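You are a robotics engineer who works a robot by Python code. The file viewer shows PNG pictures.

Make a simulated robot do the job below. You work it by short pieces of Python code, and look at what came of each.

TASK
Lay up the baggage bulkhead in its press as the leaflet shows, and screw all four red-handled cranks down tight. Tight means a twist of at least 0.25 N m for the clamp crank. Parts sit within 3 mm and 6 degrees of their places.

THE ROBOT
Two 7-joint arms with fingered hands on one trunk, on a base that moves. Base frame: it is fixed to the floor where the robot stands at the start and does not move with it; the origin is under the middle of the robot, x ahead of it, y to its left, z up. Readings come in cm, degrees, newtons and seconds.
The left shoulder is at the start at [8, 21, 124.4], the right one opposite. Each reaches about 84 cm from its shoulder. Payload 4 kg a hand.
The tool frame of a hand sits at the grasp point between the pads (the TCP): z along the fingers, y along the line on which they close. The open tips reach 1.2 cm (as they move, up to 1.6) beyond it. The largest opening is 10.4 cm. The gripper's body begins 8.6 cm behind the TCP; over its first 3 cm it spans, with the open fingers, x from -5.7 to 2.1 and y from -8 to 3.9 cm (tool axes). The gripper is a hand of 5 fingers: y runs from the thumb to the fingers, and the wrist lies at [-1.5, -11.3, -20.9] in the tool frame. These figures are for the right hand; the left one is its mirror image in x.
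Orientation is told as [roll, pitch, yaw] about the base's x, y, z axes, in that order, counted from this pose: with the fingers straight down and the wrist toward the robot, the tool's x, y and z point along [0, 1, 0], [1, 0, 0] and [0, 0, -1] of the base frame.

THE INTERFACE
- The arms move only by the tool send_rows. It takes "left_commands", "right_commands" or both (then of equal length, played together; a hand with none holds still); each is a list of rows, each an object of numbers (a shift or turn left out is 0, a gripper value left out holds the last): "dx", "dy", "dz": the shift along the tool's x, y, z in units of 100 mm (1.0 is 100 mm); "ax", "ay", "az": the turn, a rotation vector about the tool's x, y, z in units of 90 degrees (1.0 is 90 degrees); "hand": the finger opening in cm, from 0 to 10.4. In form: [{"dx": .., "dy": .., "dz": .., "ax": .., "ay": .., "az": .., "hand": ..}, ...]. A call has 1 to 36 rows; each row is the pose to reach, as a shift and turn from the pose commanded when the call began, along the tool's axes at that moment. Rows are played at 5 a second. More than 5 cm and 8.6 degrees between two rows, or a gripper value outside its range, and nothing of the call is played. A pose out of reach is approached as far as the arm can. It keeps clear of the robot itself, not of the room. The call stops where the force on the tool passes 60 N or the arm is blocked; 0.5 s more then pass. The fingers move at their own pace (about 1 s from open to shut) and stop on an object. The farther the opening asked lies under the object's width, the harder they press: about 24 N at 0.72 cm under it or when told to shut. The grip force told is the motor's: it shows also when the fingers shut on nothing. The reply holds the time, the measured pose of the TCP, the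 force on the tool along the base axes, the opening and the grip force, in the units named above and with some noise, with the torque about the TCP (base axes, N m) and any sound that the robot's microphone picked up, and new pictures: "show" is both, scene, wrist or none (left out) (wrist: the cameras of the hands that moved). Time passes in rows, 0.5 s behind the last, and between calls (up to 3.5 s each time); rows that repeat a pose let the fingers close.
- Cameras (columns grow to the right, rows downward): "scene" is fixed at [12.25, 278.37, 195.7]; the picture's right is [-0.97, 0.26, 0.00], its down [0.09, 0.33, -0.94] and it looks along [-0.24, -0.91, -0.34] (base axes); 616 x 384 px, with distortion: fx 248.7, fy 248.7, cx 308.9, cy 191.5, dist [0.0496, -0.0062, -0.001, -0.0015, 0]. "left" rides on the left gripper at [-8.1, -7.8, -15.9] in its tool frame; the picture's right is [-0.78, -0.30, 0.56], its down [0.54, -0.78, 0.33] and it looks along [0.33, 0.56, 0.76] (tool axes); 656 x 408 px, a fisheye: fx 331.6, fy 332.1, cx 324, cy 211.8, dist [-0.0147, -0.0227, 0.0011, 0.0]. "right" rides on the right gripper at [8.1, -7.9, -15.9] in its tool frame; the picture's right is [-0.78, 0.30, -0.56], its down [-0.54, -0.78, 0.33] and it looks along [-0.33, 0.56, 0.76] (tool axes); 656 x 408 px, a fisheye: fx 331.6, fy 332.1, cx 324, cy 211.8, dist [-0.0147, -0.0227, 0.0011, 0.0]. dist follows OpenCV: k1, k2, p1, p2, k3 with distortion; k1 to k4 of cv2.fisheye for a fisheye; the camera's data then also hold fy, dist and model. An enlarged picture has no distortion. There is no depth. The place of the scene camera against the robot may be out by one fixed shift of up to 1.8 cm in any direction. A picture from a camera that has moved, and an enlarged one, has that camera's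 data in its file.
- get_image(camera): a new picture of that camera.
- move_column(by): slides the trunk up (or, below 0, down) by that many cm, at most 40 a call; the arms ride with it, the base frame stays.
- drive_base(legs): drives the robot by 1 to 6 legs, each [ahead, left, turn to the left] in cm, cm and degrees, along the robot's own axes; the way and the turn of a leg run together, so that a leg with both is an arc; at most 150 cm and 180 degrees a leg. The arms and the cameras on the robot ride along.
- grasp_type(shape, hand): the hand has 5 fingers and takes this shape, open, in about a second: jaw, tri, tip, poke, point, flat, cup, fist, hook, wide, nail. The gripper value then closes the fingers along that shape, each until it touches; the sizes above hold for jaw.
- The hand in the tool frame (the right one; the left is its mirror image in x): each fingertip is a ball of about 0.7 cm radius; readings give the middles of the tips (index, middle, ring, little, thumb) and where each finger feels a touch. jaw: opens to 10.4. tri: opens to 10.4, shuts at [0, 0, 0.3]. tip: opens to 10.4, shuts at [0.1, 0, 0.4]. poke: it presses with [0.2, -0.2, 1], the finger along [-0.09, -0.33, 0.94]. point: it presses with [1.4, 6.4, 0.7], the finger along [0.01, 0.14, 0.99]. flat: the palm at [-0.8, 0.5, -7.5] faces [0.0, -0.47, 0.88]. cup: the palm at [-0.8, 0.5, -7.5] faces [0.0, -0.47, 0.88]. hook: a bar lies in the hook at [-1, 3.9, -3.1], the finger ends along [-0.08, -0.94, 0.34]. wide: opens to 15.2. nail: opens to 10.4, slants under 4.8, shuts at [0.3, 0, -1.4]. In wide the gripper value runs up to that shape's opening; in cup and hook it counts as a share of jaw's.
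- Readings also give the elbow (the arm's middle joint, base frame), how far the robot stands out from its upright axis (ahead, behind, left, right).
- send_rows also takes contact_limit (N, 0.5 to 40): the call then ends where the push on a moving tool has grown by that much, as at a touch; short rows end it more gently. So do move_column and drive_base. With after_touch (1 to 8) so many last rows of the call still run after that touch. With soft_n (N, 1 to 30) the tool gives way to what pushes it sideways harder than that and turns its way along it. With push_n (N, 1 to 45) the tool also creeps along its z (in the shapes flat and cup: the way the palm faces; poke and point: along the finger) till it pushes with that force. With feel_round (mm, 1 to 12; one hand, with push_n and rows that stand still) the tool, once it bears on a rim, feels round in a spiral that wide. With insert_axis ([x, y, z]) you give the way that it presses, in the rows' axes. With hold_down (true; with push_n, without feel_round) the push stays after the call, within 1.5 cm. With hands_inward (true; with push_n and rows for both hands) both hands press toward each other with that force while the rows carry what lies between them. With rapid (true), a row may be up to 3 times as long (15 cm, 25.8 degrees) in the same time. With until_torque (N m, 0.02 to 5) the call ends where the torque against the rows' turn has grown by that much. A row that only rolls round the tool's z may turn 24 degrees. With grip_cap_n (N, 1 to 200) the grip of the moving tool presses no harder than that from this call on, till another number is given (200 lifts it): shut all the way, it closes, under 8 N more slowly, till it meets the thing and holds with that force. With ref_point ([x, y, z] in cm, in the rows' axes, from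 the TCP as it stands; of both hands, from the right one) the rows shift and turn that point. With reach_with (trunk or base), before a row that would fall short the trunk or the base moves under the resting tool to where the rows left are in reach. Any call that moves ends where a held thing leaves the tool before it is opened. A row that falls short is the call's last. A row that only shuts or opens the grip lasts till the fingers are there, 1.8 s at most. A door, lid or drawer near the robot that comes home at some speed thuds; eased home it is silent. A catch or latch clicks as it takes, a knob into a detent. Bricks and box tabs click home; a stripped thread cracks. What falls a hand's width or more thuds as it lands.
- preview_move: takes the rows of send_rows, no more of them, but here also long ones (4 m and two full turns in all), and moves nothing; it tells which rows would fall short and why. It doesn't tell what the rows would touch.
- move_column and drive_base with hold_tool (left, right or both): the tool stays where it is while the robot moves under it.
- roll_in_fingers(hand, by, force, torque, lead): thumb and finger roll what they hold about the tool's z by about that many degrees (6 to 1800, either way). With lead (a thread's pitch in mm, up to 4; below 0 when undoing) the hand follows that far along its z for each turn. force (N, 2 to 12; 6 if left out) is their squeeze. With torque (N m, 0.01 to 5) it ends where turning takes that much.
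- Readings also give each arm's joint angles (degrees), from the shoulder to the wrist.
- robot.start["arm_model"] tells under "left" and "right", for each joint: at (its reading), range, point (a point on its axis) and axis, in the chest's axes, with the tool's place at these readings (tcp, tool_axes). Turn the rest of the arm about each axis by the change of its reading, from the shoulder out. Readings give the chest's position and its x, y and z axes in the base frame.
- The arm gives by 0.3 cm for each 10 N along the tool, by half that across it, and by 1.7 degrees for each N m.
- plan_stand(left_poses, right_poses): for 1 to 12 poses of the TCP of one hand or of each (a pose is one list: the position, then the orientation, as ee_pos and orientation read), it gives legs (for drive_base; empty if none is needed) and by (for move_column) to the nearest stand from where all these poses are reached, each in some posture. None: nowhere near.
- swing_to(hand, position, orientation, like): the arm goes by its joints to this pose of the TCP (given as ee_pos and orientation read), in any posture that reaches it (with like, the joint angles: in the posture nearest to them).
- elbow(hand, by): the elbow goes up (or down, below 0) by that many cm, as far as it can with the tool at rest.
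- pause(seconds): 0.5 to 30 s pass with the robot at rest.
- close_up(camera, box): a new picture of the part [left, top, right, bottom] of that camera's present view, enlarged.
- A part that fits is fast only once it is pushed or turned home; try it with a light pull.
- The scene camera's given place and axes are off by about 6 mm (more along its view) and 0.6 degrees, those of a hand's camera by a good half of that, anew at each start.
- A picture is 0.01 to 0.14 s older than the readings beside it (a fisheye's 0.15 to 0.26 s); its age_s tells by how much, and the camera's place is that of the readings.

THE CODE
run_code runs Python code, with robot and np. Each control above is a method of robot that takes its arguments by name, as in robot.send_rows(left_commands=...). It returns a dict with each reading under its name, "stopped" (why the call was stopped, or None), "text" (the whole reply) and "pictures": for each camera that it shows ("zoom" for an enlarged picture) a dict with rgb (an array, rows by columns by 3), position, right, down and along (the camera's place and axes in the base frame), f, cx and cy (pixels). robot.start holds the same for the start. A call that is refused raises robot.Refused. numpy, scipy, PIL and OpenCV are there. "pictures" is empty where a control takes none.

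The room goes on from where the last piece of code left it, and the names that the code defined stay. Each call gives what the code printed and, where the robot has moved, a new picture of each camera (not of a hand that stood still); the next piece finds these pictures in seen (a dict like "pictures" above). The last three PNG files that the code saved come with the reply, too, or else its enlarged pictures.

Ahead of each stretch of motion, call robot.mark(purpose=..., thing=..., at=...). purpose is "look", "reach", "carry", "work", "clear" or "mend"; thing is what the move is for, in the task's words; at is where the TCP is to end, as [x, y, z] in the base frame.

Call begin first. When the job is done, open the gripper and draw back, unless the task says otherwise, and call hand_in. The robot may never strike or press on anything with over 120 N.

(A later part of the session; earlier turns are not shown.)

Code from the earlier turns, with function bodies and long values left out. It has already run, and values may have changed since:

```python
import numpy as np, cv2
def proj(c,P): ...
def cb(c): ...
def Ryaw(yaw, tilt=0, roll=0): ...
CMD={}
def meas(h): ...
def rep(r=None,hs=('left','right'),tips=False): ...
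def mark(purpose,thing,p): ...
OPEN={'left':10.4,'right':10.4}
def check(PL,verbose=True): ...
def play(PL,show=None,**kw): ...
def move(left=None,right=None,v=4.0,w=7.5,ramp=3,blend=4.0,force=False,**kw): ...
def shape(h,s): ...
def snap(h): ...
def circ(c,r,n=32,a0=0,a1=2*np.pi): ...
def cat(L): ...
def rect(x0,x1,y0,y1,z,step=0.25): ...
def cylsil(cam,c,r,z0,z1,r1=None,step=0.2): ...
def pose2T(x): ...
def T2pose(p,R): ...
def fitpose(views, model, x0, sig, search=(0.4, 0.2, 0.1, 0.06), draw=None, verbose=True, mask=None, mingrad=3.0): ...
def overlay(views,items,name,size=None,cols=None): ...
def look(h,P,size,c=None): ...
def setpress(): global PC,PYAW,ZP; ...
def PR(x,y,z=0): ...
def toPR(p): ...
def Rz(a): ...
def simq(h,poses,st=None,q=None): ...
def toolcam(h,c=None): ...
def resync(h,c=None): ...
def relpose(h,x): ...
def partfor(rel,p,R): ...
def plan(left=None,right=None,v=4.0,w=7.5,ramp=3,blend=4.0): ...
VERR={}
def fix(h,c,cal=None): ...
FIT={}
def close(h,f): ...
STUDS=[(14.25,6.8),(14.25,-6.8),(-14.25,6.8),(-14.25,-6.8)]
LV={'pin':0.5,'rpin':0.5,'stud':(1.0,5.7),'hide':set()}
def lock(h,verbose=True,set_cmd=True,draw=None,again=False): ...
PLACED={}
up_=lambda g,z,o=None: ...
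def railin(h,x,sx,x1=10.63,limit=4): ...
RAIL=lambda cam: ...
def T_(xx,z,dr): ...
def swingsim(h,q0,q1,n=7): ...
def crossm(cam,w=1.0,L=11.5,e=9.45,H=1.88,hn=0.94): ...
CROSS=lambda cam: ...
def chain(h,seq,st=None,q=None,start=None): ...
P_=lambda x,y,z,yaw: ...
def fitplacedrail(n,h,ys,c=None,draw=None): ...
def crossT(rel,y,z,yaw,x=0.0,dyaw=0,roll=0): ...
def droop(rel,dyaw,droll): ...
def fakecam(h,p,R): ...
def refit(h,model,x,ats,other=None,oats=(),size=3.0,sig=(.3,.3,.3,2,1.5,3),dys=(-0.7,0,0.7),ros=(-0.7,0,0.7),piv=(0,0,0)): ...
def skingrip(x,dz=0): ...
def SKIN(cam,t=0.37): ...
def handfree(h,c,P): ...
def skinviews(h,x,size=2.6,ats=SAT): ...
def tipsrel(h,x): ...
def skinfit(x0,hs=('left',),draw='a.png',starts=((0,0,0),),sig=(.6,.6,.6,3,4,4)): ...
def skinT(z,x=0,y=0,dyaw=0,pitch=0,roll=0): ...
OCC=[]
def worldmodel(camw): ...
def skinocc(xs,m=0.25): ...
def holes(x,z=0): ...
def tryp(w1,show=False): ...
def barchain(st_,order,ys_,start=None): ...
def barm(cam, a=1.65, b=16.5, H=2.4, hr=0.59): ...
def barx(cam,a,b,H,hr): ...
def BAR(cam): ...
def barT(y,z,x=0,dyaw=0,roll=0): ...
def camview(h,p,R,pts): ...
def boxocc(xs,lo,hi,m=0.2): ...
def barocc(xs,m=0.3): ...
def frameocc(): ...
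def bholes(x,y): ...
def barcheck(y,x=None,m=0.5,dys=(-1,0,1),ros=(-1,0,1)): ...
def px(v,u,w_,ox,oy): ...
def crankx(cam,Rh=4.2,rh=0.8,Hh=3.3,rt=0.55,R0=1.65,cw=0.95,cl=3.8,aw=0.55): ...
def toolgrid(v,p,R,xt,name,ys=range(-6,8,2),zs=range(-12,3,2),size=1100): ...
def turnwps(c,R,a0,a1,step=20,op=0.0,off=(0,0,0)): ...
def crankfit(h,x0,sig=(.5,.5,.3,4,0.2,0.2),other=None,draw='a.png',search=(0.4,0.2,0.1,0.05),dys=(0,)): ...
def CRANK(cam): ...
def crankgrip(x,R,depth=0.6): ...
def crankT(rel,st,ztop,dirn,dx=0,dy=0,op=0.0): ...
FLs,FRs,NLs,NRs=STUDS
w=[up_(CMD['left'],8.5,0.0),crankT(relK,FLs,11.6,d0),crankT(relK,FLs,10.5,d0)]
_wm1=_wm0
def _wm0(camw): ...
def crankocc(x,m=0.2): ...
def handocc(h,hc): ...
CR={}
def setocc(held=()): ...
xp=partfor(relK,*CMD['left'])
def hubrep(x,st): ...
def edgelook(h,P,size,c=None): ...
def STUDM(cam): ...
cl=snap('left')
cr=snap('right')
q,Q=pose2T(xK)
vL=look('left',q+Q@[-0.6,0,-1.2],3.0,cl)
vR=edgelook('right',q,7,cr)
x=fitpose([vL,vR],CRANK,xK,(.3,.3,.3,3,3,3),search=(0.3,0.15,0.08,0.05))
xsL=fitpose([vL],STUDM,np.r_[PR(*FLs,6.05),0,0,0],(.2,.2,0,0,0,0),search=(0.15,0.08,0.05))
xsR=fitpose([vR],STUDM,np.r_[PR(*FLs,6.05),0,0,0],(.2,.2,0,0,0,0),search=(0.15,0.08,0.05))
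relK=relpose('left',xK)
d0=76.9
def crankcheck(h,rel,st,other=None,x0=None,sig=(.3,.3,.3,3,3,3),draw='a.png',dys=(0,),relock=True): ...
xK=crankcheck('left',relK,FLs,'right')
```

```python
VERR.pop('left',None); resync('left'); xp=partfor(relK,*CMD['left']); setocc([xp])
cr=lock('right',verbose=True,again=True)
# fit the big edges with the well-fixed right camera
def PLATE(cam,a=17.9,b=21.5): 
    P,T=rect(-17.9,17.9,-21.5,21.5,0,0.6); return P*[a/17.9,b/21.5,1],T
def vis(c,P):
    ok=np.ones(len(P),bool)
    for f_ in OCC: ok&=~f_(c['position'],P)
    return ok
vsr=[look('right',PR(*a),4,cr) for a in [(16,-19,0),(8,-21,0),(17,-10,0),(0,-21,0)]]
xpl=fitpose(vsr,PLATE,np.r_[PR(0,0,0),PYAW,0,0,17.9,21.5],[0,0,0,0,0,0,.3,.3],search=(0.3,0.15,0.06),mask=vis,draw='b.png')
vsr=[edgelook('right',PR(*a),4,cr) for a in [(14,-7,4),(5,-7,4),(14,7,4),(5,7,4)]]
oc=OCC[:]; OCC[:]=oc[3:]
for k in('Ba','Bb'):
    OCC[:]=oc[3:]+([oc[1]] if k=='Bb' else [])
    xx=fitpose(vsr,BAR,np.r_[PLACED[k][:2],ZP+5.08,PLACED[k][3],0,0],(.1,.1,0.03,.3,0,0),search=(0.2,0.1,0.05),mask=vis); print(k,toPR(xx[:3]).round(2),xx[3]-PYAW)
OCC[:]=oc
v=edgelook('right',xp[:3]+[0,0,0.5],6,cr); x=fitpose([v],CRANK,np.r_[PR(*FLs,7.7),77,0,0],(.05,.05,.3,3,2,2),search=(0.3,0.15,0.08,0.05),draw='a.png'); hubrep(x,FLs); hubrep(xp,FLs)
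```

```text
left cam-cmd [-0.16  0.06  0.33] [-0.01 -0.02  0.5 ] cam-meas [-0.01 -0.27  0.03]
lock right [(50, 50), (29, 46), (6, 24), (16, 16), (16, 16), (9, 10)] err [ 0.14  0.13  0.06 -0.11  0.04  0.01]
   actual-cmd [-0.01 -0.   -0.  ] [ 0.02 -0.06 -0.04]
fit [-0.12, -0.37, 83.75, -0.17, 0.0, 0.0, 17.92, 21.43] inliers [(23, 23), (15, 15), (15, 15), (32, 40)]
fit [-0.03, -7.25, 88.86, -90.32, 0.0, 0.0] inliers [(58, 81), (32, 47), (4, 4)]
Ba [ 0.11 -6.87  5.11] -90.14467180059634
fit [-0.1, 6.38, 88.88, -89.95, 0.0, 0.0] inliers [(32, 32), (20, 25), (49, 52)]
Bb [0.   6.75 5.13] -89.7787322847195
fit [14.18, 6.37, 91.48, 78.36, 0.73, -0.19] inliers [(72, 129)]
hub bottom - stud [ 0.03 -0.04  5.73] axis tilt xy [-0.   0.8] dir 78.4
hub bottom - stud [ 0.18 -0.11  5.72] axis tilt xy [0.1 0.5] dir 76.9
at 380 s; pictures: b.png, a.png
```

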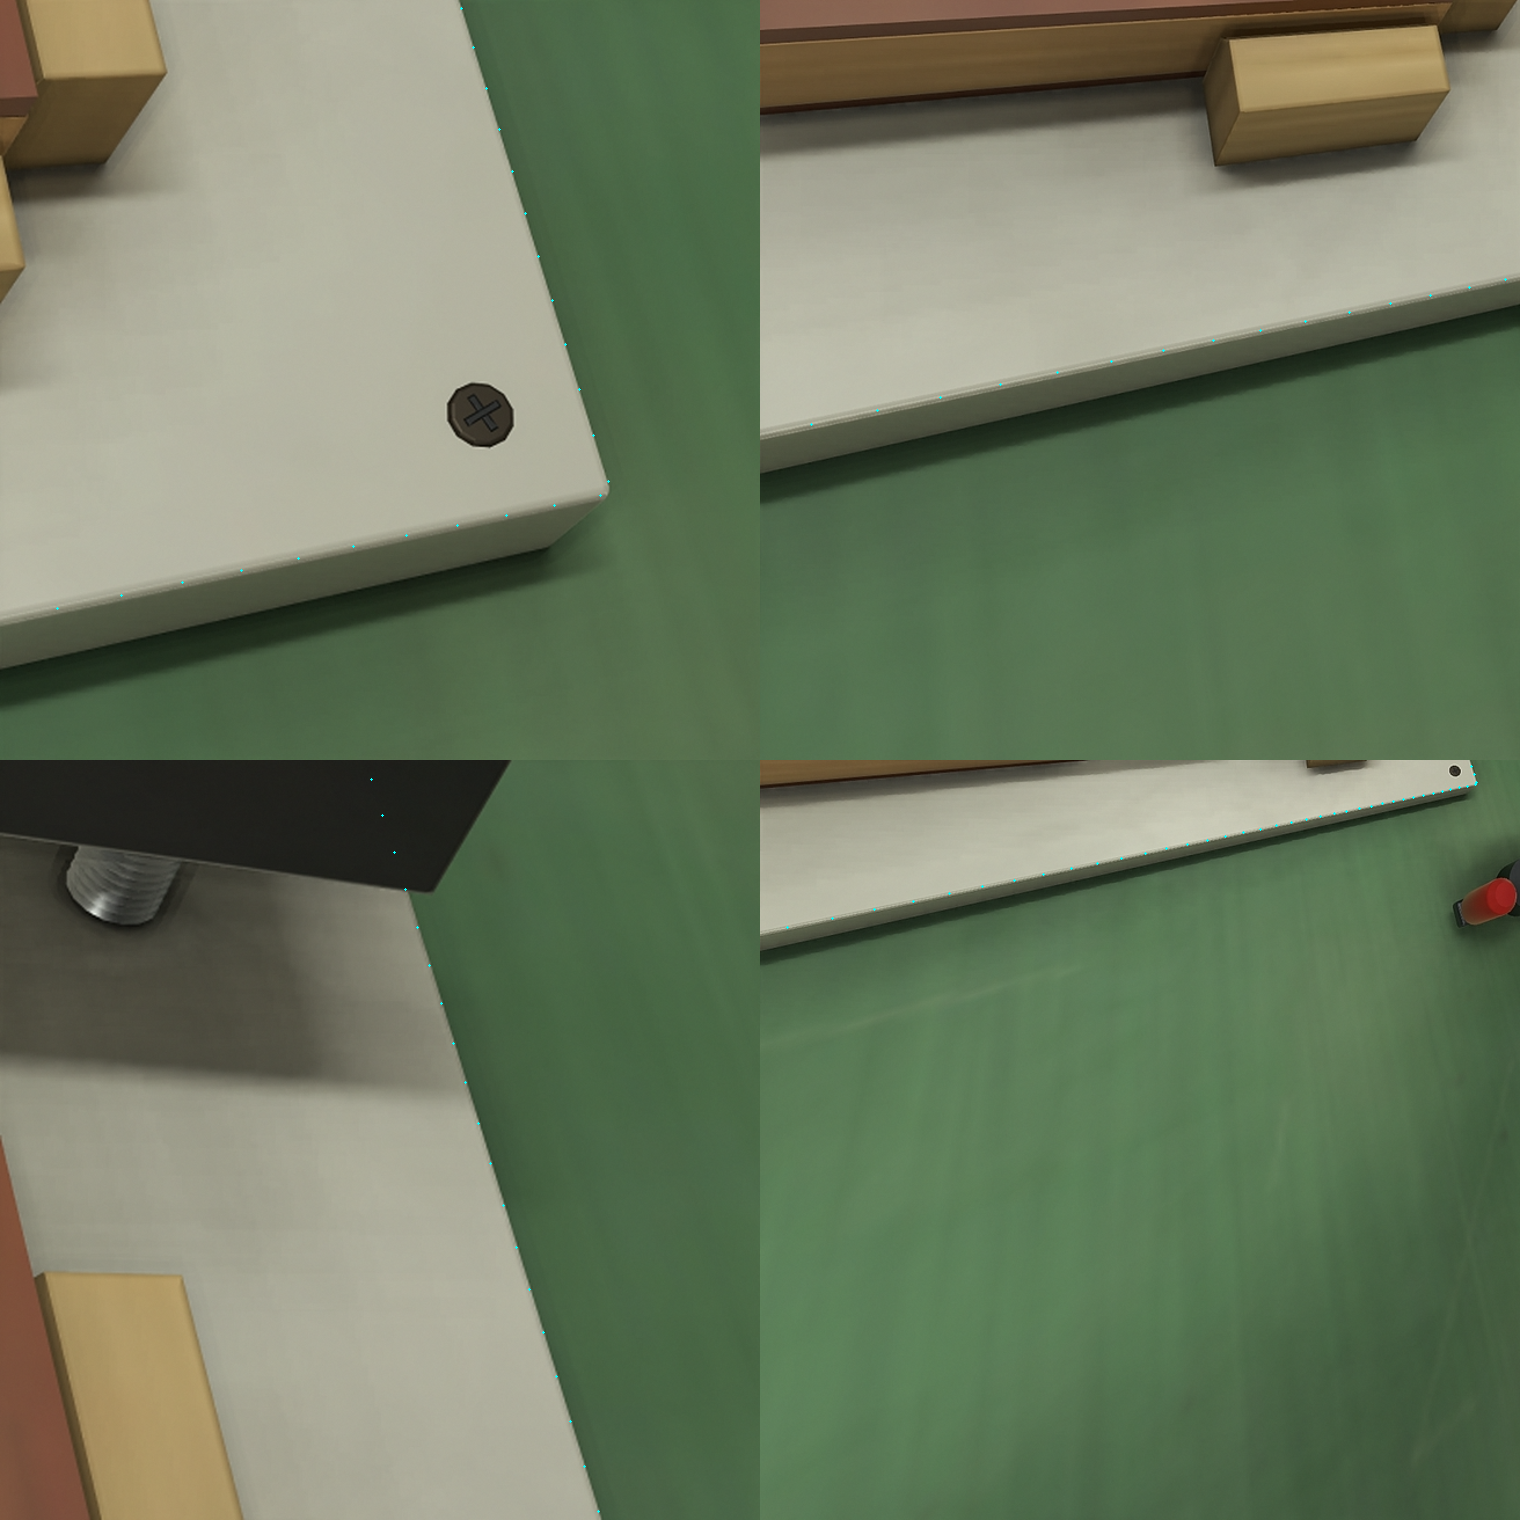

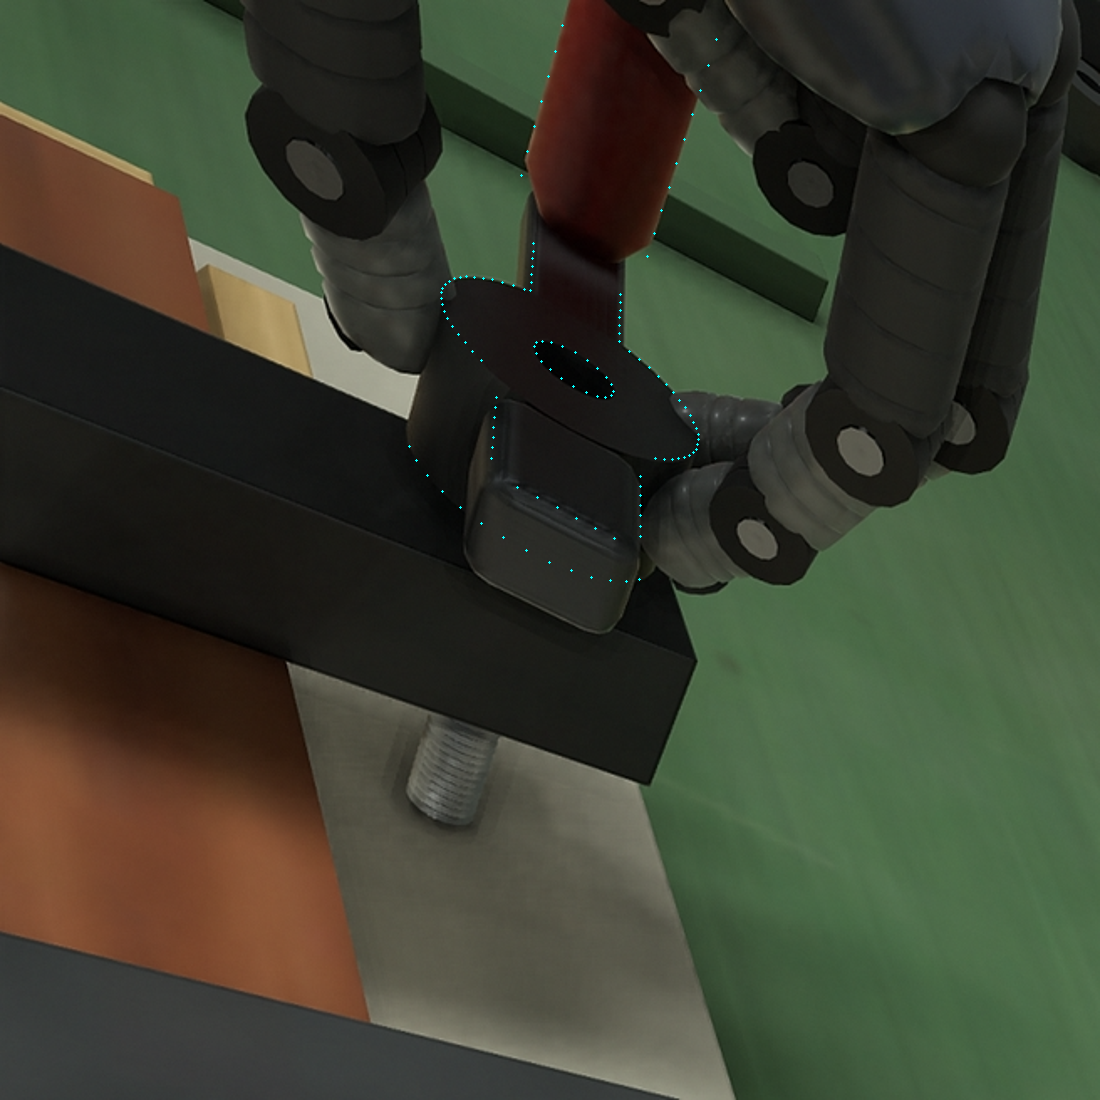

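```python
PLACED['Ba']=np.r_[PR(0.11,-6.87,5.1),PYAW-90.1,0,0]; PLACED['Bb']=np.r_[PR(0.0,6.77,5.1),PYAW-89.9,0,0]
_wm2=_wm0
def _wm0(camw):
    L=[_wm2(camw)]; cam=toPR(camw); Rp=Rz(PYAW)
    P,T=rect(-17.91,17.91,-21.44,21.44,0,0.9); L.append((P@Rp.T+PR(0,0),T@Rp.T))
    P,T=cat([rect(-11.49,11.49,-16.99,16.99,2.69,0.9),circ([3.6,0,2.69],4.0,24)]); L.append((P@Rp.T+PR(0.0,0.0),T@Rp.T))
    return cat(L)
def startthread(h,rel,deg,push=3,tq=0.15,step=8.0):
    p,R=CMD[h]; x=partfor(rel,p,R); c=x[:3]; n=int(np.ceil(deg/step))+1
    k=np.r_[0.5,np.ones(n-2),0.5]; A=-np.cumsum(k)/k.sum()*deg
    PL={h:[(c+Rz(a)@(p-c),Rz(a)@R,0.0) for a in A]}
    s=simq(h,PL[h]); print('min margin',s[:,3].min().round(0),'err',s[:,4].max().round(2)); assert s[:,3].min()>3 and check(PL)
    ax=R.T@np.array([0,0,-1.])
    mark('work','crank',PL[h][-1][0])
    r=play(PL,push_n=push,insert_axis=[float(a) for a in ax],until_torque=tq); rep(r,(h,),True); return r
print(CMD['left'][0], meas('left')[0])
r=startthread('left',relK,160)
```

```text
[14.55767987  6.21503417 91.25518178] [14.56316826  6.48653454 91.23      ]
min margin 22.0 err 0.0
  > left_touch: [[-0.88, 1.24, 0.43], [0.77, 1.09, 0.23], -, -, [-0.25, -1.85, 0.17]]
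  > left joints allow a turn about the tool's z of: [60.0, -280.0]
t 384.4 stand [-25.08  17.97  -0.3  128.31]
left p [14.07  6.35 91.08] ypr [-179.1   -0.    16.3] | meas-cmd [-0.03  0.07 -0.18] [-0.4 -0.6  0.2]
    F [ 3.1 -0.3  0.4] T [0.06 0.02 0.04] open 2.53 grip 14.3 tri elbow [ 10.  37. 116.] q [  -8.   67.  -83.   48.  107.  -90. -132.]
    tips [[-0.88, 1.66, 0.34], [0.9, 1.43, 0.3], [2.62, -0.34, -6.59], [3.69, -0.7, -7.02], [-0.15, -2.28, 0.29]]
at 384 s; pictures: scene, left
```

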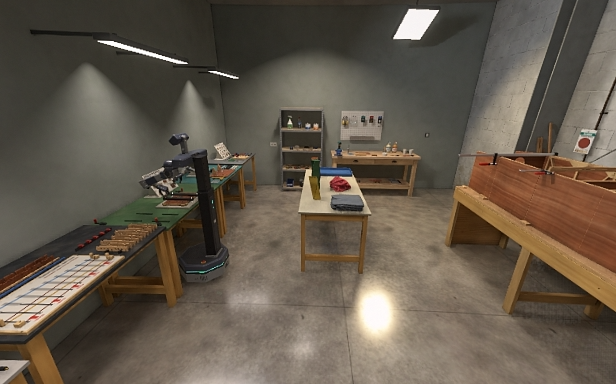

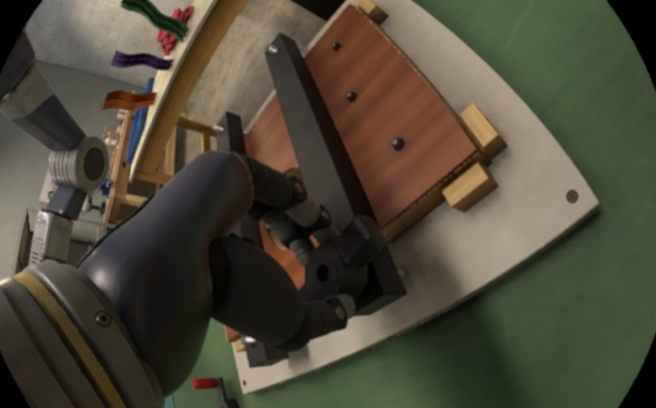

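```python
VERR.pop('left',None); resync('left'); p,R=CMD['left']
mark('work','crank',p)
r=play({'left':[(p+[0.08,0,0.15],R,0.0),(p+[0.12,0,0.3],R,0.0),(p+[0.12,0,0.45],R,0.0),(p+[0.12,0,0.45],R,0.0),(p+[0.12,0,0.45],R,0.0)]}); rep(r,('left',),True)
cr=lock('right',verbose=False)
v=edgelook('right',PR(*FLs,7.5),6,cr); x=fitpose([v],CRANK,np.r_[PR(*FLs,7.65),-83,0,0],(.05,.05,.3,3,2,2),search=(0.4,0.2,0.1,0.05),draw='a.png'); hubrep(x,FLs)
```

```text
left cam-cmd [-0.13 -0.2  -0.17] [-0.32 -0.61  0.15] cam-meas [-0.1  -0.27  0.  ]
  > left_mean force: [0.05, -2.56, -7.49]
  > left_touch: [[-0.74, 1.26, 0.34], [0.7, 1.21, 0.3], -, -, [-0.16, -1.79, 0.2]]
  > right_mean force: [-0.47, 0.01, -0.39]
  > left joints allow a turn about the tool's z of: [60.0, -240.0]
t 385.4 stand [-25.08  17.97  -0.4  128.25]
left p [14.06  6.35 91.17] ypr [-179.1    0.2   15.8] | meas-cmd [-0.03  0.27 -0.36] [0.4 0.3 0. ]
    F [ 1.1 -2.  -6.8] T [0.   0.05 0.  ] open 2.49 grip 13.9 tri elbow [ 11.  37. 116.] q [  -8.   67.  -83.   48.  107.  -90. -131.]
    tips [[-0.92, 1.74, 0.39], [0.9, 1.65, 0.3], [2.62, -0.34, -6.59], [3.69, -0.7, -7.02], [-0.15, -2.32, 0.26]]
fit [14.18, 6.43, 91.37, -78.63, 0.21, 0.07] inliers [(103, 152)]
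hub bottom - stud [0.03 0.05 5.61] axis tilt xy [-0.  -0.2] dir -78.6
at 385 s; pictures: scene, a.png
```

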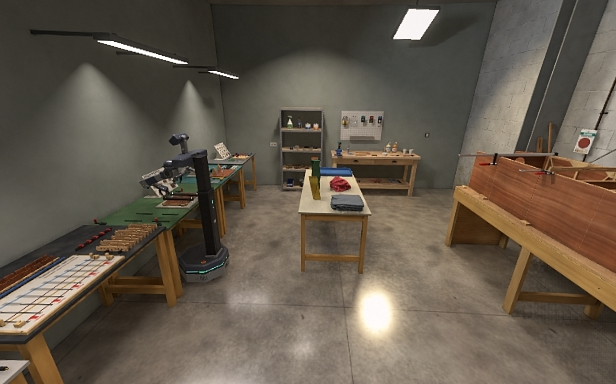

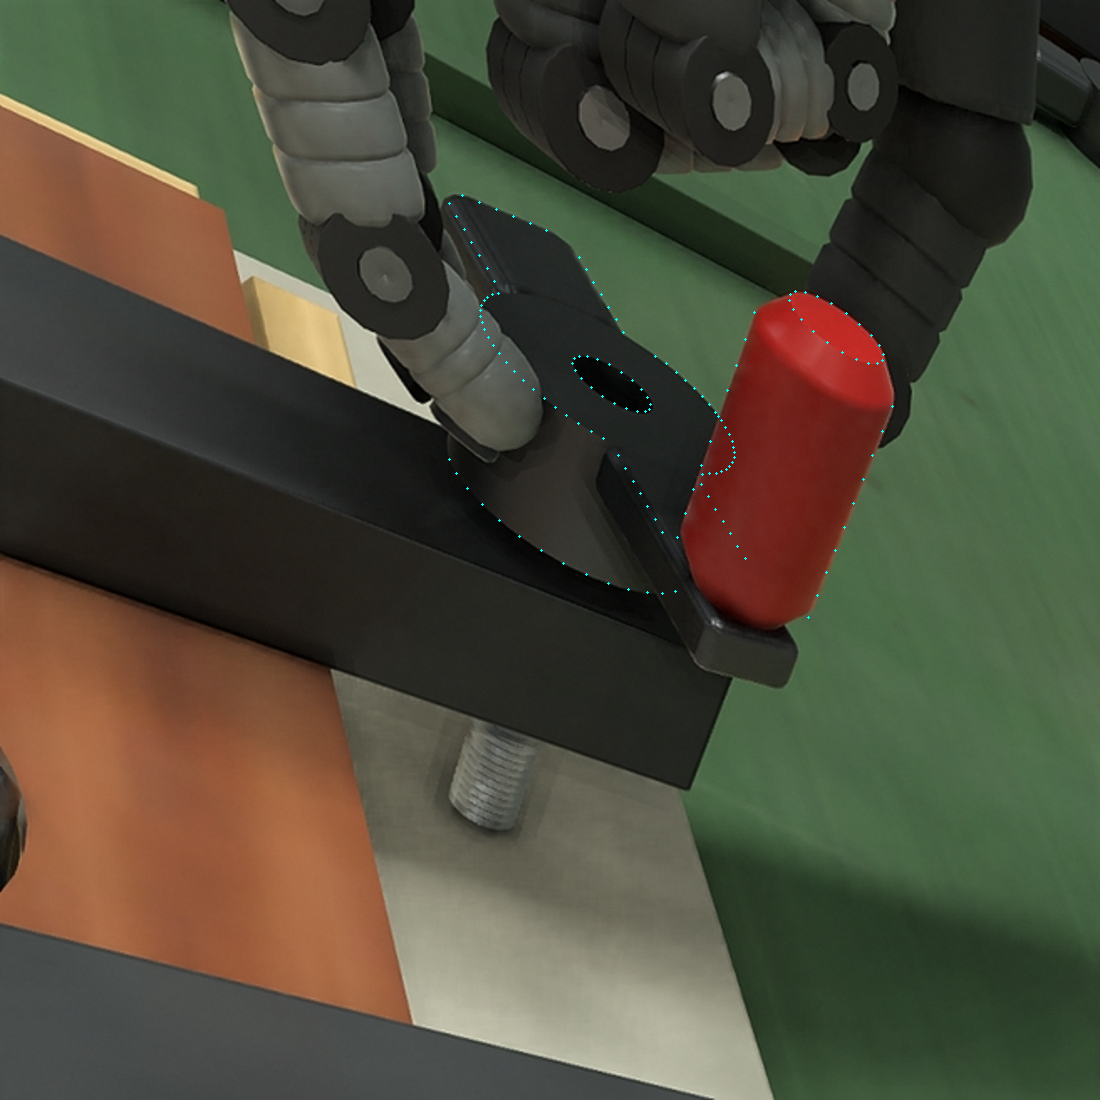

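```python
CR['FL']=np.r_[PR(*FLs,7.61),-78.6,0,0]
def handlepos(x,dz=0): 
    q,Q=pose2T(x); return q+Q@np.array([4.37,0,4.0+dz])
def handlegrip(x,R,depth=1.55): return (handlepos(x,-depth)-R@np.array([0,-0.15,0.33]),R)
p,R=CMD['left']; p=p+[0,0.05,-0.38]
g=handlegrip(CR['FL'],Ryaw(-125)); print(g[0],p)
rows=[(p,R,0.0),(p,R,2.7),(p,R,3.3),(p+[0,0,0.1],R,3.95)]
_c=CMD['left']; _o=OPEN['left']; CMD['left']=(rows[-1][0],R); OPEN['left']=3.95
PL=plan(left=[(p+[0,0,3.0],R,3.95),(g[0]+[-0.15,1.3,0.1],Ryaw(-172,0,6),3.95),(g[0],g[1],3.0)],v=2.0,w=7.5,ramp=2,blend=1.0)
CMD['left']=_c; OPEN['left']=_o
PL['left']=rows+PL['left']; s=simq('left',PL['left']); print(len(s),s[:,3].min().round(0),s[-1].round(0),check(PL))
hp=handlepos(CR['FL'])
for q in PL['left']: print((q[1].T@(hp-q[0])).round(1),q[2],end=' | ')
```

```text
[14.92803447  1.97683349 94.14425841] [14.08728213  6.13573833 91.15174844]
16 22.0 [ 11.  38. 117.  47.   0.  -6.  69. -84.  58. 104. -68. -70.] True
[ 5.1 -0.9 -2.9] 0.0 | [ 5.1 -0.9 -2.9] 2.7 | [ 5.1 -0.9 -2.9] 3.3 | [ 5.  -0.9 -2.8] 3.95 | [ 4.8 -0.9 -1.9] 3.95 | [ 3.8 -0.7 -0.3] 3.95 | [ 2.1 -0.2 -0.8] 3.95 | [ 1.4  0.  -1. ] 3.95 | [ 1.   0.1 -1.1] 3.95 | [ 0.7  0.2 -1.1] 3.54560461191378 | [ 0.5  0.1 -1.2] 3.54560461191378 | [ 0.3  0.1 -1.2] 3.0 | [ 0.1 -0.1 -1.2] 3.0 | [ 0.  -0.1 -1.2] 3.0 | [ 0.  -0.1 -1.2] 3.0 | [ 0.  -0.2 -1.2] 3.0 |
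at 385 s; pictures: scene
```

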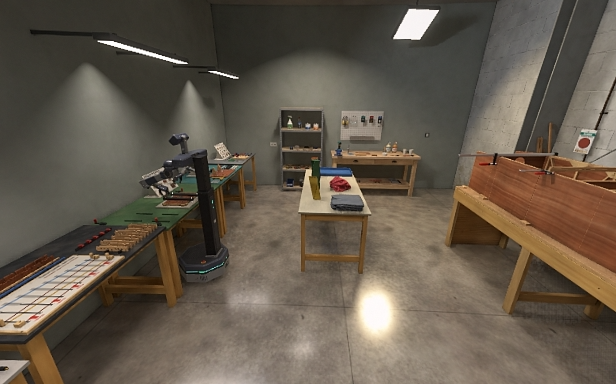

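```python
mark('reach','crank',g[0])
r=play(PL); rep(r,('left',),True)
VERR.pop('left',None); resync('left'); setocc()
lock('left',again=True)
def seated(h,key,st,z0,d0,other=None,draw='a.png',dys=(0,),sig=(.08,.08,.3,3,0.3,0.3)):
    x0=np.r_[PR(*st,z0),d0,0,0]; c=snap(h); q,Q=pose2T(x0)
    vs=[edgelook(h,q+Q@[0.5,0,0],5,c)]
    if other: lock(other,verbose=False); vs.append(edgelook(other,q+[0,0,0.5],6))
    res=[]
    for dy in dys:
        x1=x0.copy(); x1[3]+=dy
        xx=fitpose(vs,CRANK,x1,sig,search=(0.4,0.2,0.1,0.05),verbose=False); res.append((sum(a for a,b in FIT['inl']),xx,FIT['inl']))
    res.sort(key=lambda t:-t[0]); x=res[0][1]; print('crank',x.round(2),res[0][2]); hubrep(x,st)
    if draw: overlay(vs,[(CRANK,x)],draw)
    CR[key]=np.r_[PR(*st,toPR(x[:3])[2]),x[3],0,0]; return x
x=seated('left','FL',FLs,7.61,-78.6,'right')
p,R=CMD['left']; print('handle top in tool',(R.T@(handlepos(x)-p)).round(2))
```

```text
> left joints allow a turn about the tool's z of: [60.0, -220.0]
t 389.5 stand [-25.08  17.97  -0.3  128.16]
left p [14.98  2.38 94.15] ypr [-124.9   -0.4   -0.7] | meas-cmd [0.05 0.4  0.01] [0.7 0.3 0.1]
    F [0.2 0.5 1. ] T [0.01 0.01 0.  ] open 2.87 grip 0.0 tri elbow [ 11.  38. 118.] q [ -5.  70. -84.  58. 104. -69. -69.]
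    tips [[-0.91, 2.12, 0.46], [0.95, 2.12, 0.36], [2.54, -0.66, -5.51], [3.69, -0.82, -6.2], [-0.02, -2.3, 0.33]]
left cam-cmd [-0.06  0.23 -0.19] [0.77 0.38 0.2 ] cam-meas [-0.11 -0.17 -0.19]
lock left [(51, 58), (69, 93), (46, 56), (25, 30), (7, 12), (13, 13)] err [-0.   -0.08  0.08  0.03 -0.21 -0.11]
   actual-cmd [-0.18  0.    0.15] [-0.07 -0.08 -0.03]
crank [ 14.17   6.37  91.39 -79.57   0.2    0.15] [(90, 136), (61, 152)]
hub bottom - stud [ 0.03 -0.    5.64] axis tilt xy [-0.1 -0.2] dir -79.6
handle top in tool [ 0.29 -0.04 -1.27]
at 389 s; pictures: scene, left, a.png
```

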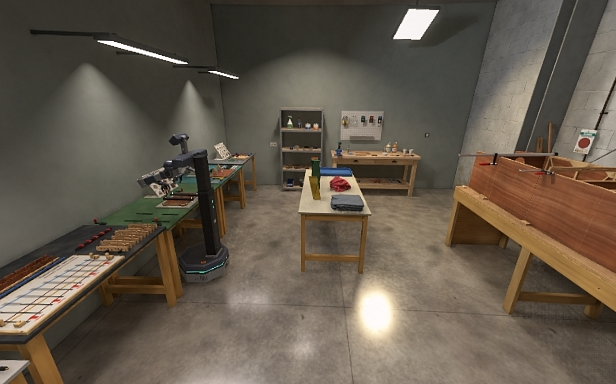

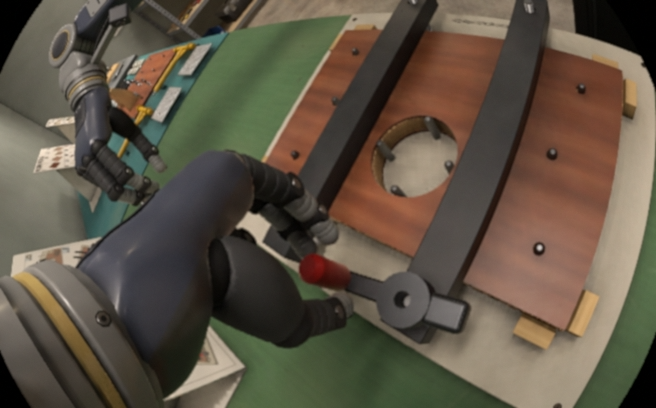

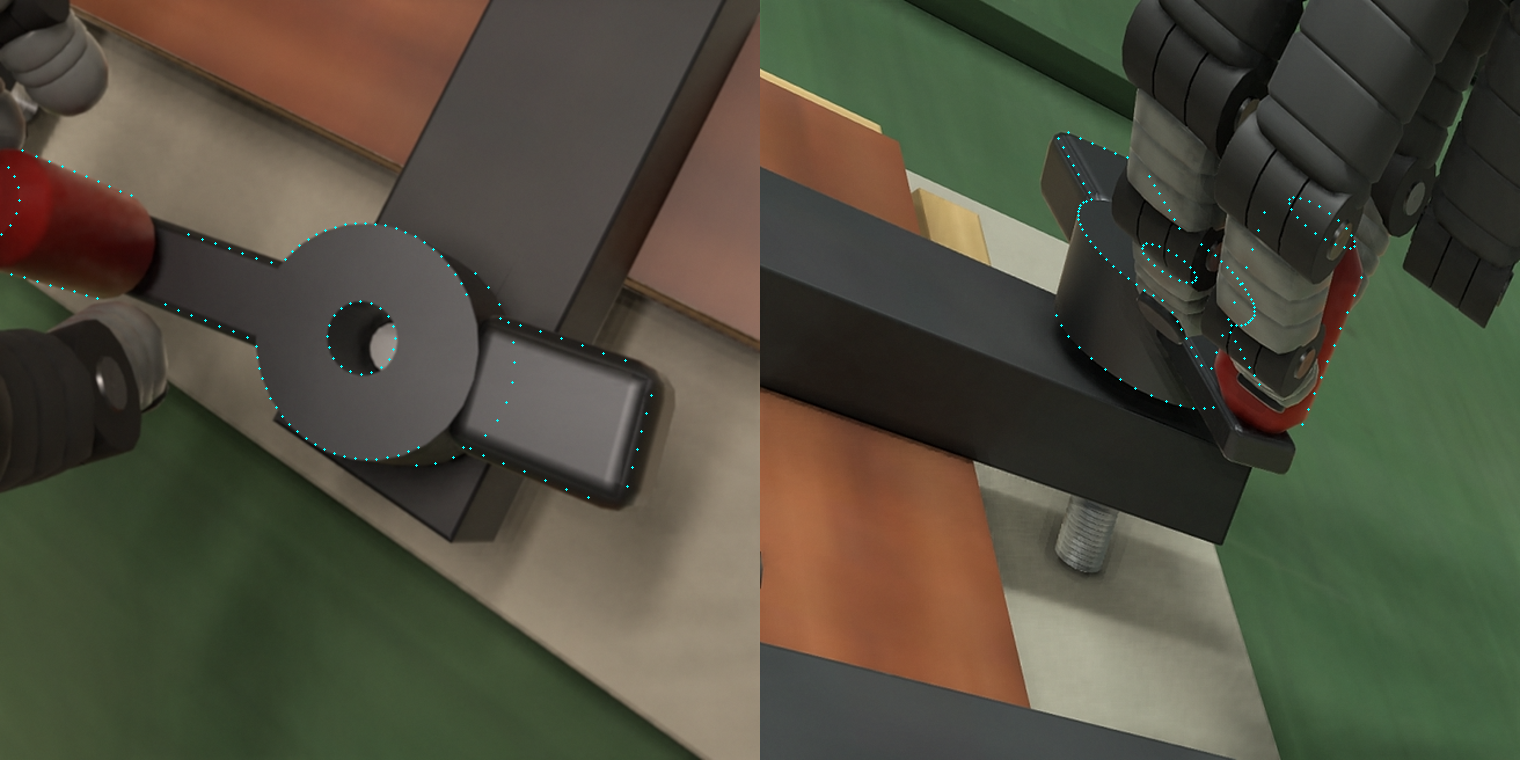

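```python
g=handlegrip(x,CMD['left'][1])
r=play({'left':[(g[0],g[1],2.6),(g[0],g[1],2.6)]}); close('left',8)
def crankrows(h,st,phi0,deg,step=18.,pitch=0.15,ramp=2,rad=4.37):
    p,R=CMD[h]; n=1
    prof=lambda N:np.minimum(1,np.minimum(np.arange(N)+1.,N-np.arange(N))/(ramp+1e-9)) if ramp else np.ones(N)
    while prof(n).sum()*step<abs(deg)-1e-6: n+=1
    A=np.cumsum(prof(n)); A=A/A[-1]*deg
    e=lambda a:np.array([np.cos(np.radians(a)),np.sin(np.radians(a)),0])
    return {h:[(p+rad*(e(phi0-a)-e(phi0))-[0,0,pitch*a/360],R,0.0) for a in A]}
PHI=x[3]
PL=crankrows('left',FLs,PHI,120,step=12); print(len(PL['left']),check(PL))
mark('work','crank',PL['left'][-1][0])
PL['left']+= [PL['left'][-1]]*2
r=play(PL); rep(r,('left',),True); PHI-=120
VERR.pop('left',None); _k=CMD['left']; CR.pop('FL',None); setocc([np.r_[PR(*FLs,7.6),PHI,0,0]]); lock('left',again=True,set_cmd=False)
x=seated('left','FL',FLs,7.58,PHI,'right',dys=(0,4,8))
```

```text
> left_mean force: [-0.06, 0.06, -0.01]
  > left_touch: [[-0.56, 0.57, 0.39], [0.57, 0.57, 0.33], -, -, [0.0, -0.88, 0.3]]
  > right_mean force: [-0.14, 0.19, 0.17]
  > left joints allow a turn about the tool's z of: [50.0, -220.0]
t 391.8 stand [-25.08  17.97  -0.3  128.15]
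left p [15.12  1.98 93.87] ypr [-124.9   -0.4   -0.7] | meas-cmd [ 0.24  0.04 -0.29] [ 0.   0.1 -0.1]
    F [ 0.2  0.7 -0.2] T [-0.01 -0.    0.01] open 1.11 grip 5.9 tri elbow [ 11.  38. 118.] q [ -6.  70. -84.  57. 104. -69. -70.]
    tips [[-0.84, 0.99, 0.41], [0.86, 1.1, 0.35], [2.56, -0.71, -5.89], [3.54, -0.81, -6.5], [0.08, -1.43, 0.25]]
11 True
  > left_mean force: [-10.17, 1.85, 2.14]
  > left_touch: [-, [0.77, 1.2, 0.61], -, -, [-0.01, -0.24, 0.12]]
  > right_mean force: [-0.62, 0.31, -0.24]
  > left joints allow a turn about the tool's z of: [120.0, -210.0]
t 394.6 stand [-25.09  17.98  -0.3  128.26]
left p [ 9.48  7.67 94.23] ypr [-125.5   -0.    -1.1] | meas-cmd [-0.49 -0.03  0.12] [-0.1  0.6 -0.7]
    F [-8.5 -0.   1.5] T [-0.04  0.03 -0.12] open 0.76 grip 7.9 tri elbow [ 10.  45. 117.] q [  9.  67. -90.  79. 100. -66. -62.]
    tips [[-0.73, 0.42, 0.31], [0.76, 1.73, 0.57], [2.55, -0.45, -6.47], [3.75, -0.48, -6.99], [-0.21, -0.71, 0.13]]
lock left [(76, 91), (62, 105), (44, 55), (7, 34), (11, 18), (11, 12)] err [ 0.08 -0.06 -0.01  0.15 -0.26  0.18]
crank [  14.18    6.39   91.34 -184.75   -0.     -0.01] [(61, 150), (104, 125)]
hub bottom - stud [0.03 0.01 5.59] axis tilt xy [ 0. -0.] dir -184.8
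at 395 s; pictures: scene, left, a.png
```

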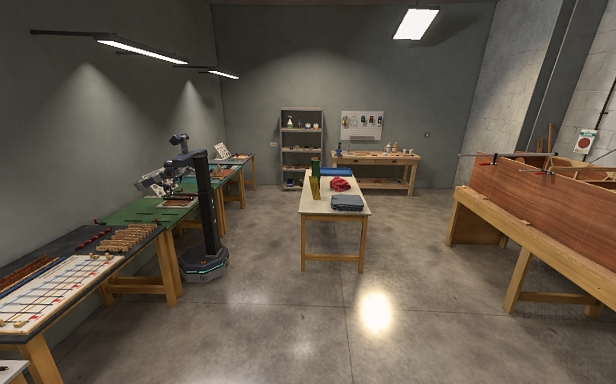

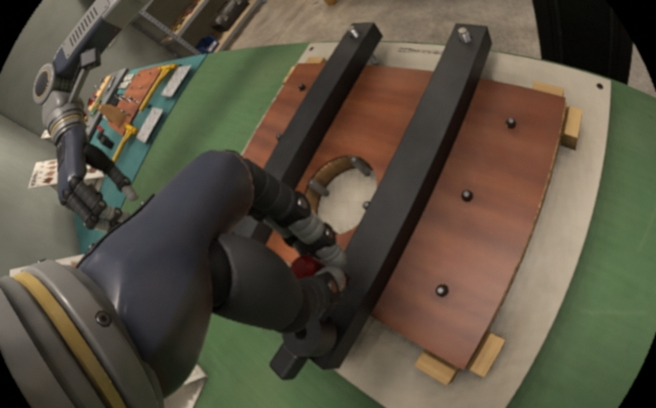

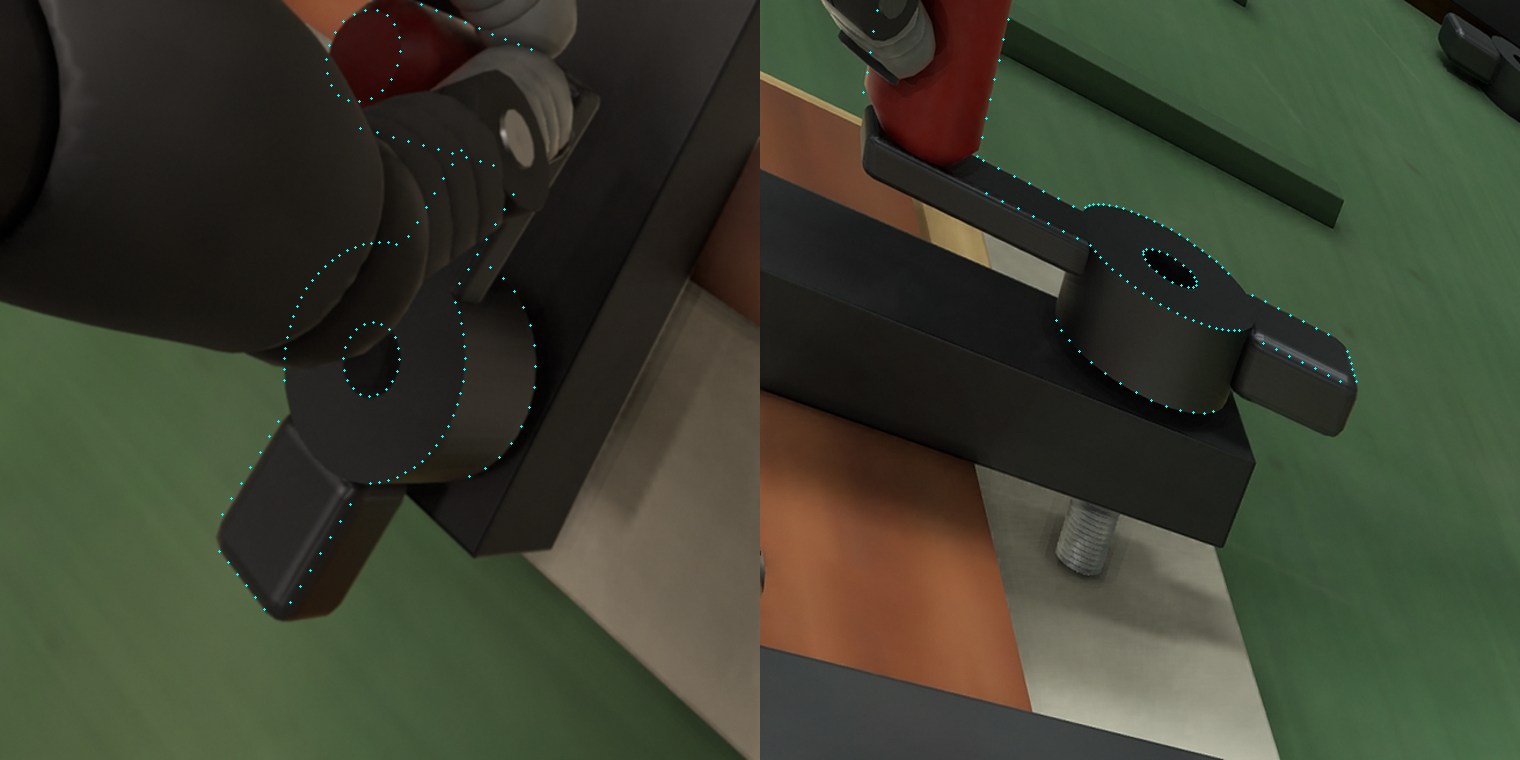

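```python
PHI=x[3]; p,R=CMD['left']
mark('mend','crank',p+[0,0,3.2])
rows=[(p+[-0.15,-0.2,0],R,1.6),(p+[-0.2,-0.5,0],R,3.2),(p+[-0.2,-0.6,0.6],R,3.6),(p+[-0.2,-0.6,2.2],R,3.6),(p+[-0.2,-0.6,3.2],R,3.6),(p+[-0.2,-0.6,3.45],R,3.6)]
r=play({'left':rows}); rep(r,('left',),True)
shape('left','poke')
VERR.pop('left',None); resync('left'); setocc([np.r_[PR(*FLs,7.6),PHI,0,0]]); lock('left',again=True)
x=seated('left','FL',FLs,7.58,PHI,'right',dys=(-8,-4,0,4))
cr=snap('right'); p,R=CMD['left']; v=edgelook('right',p+[0,0,3],9,cr); overlay([v],[],'b.png')
```

```text
> left joints allow a turn about the tool's z of: [130.0, -200.0]
t 396.6 stand [-25.08  17.97  -0.3  128.3 ]
left p [10.03  7.19 97.38] ypr [-125.    -0.4   -0.7] | meas-cmd [ 0.26  0.09 -0.18] [ 0.   0.1 -0.2]
    F [-0.  -0.2  0. ] T [ 0.01 -0.04  0.02] open 3.68 grip 0.0 tri elbow [ 11.  45. 118.] q [  8.  71. -88.  81. 102. -68. -58.]
    tips [[-0.92, 2.48, 0.4], [0.8, 2.5, 0.42], [2.54, -0.77, -5.53], [3.73, -0.8, -6.17], [0.01, -2.59, 0.28]]
t 398.2 stand [-25.08  17.97  -0.3  128.3 ]
left p [10.04  7.2  97.38] ypr [-125.    -0.4   -0.7] | meas-cmd [ 0.27  0.1  -0.18] [ 0.   0.1 -0.2]
    F [ 0.7  0.3 -0.5] T [-0.02 -0.01 -0.01] open 0.0 grip 0.1 poke elbow [ 11.  45. 118.] q [  8.  71. -88.  81. 102. -68. -58.]
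    tips [[-0.21, 0.47, 0.49], [0.93, -0.3, -4.49], [2.52, -0.72, -4.91], [3.8, -0.91, -5.59], [-1.21, -0.02, -3.74]]
left cam-cmd [ 0.17  0.1  -0.11] [ 0.06 -0.04 -0.16] cam-meas [-0.1  -0.    0.07]
lock left [(83, 96), (58, 106), (49, 60), (26, 46), (21, 35), (17, 19)] err [ 0.05 -0.06 -0.1   0.04 -0.09  0.03]
   actual-cmd [-0.11 -0.04  0.  ] [-0.07  0.07  0.07]
crank [  14.18    6.39   91.34 -180.91   -0.16   -0.04] [(100, 151), (100, 125)]
hub bottom - stud [0.03 0.01 5.59] axis tilt xy [ 0.2 -0. ] dir -180.9
at 398 s; pictures: scene, left, a.png, b.png
```

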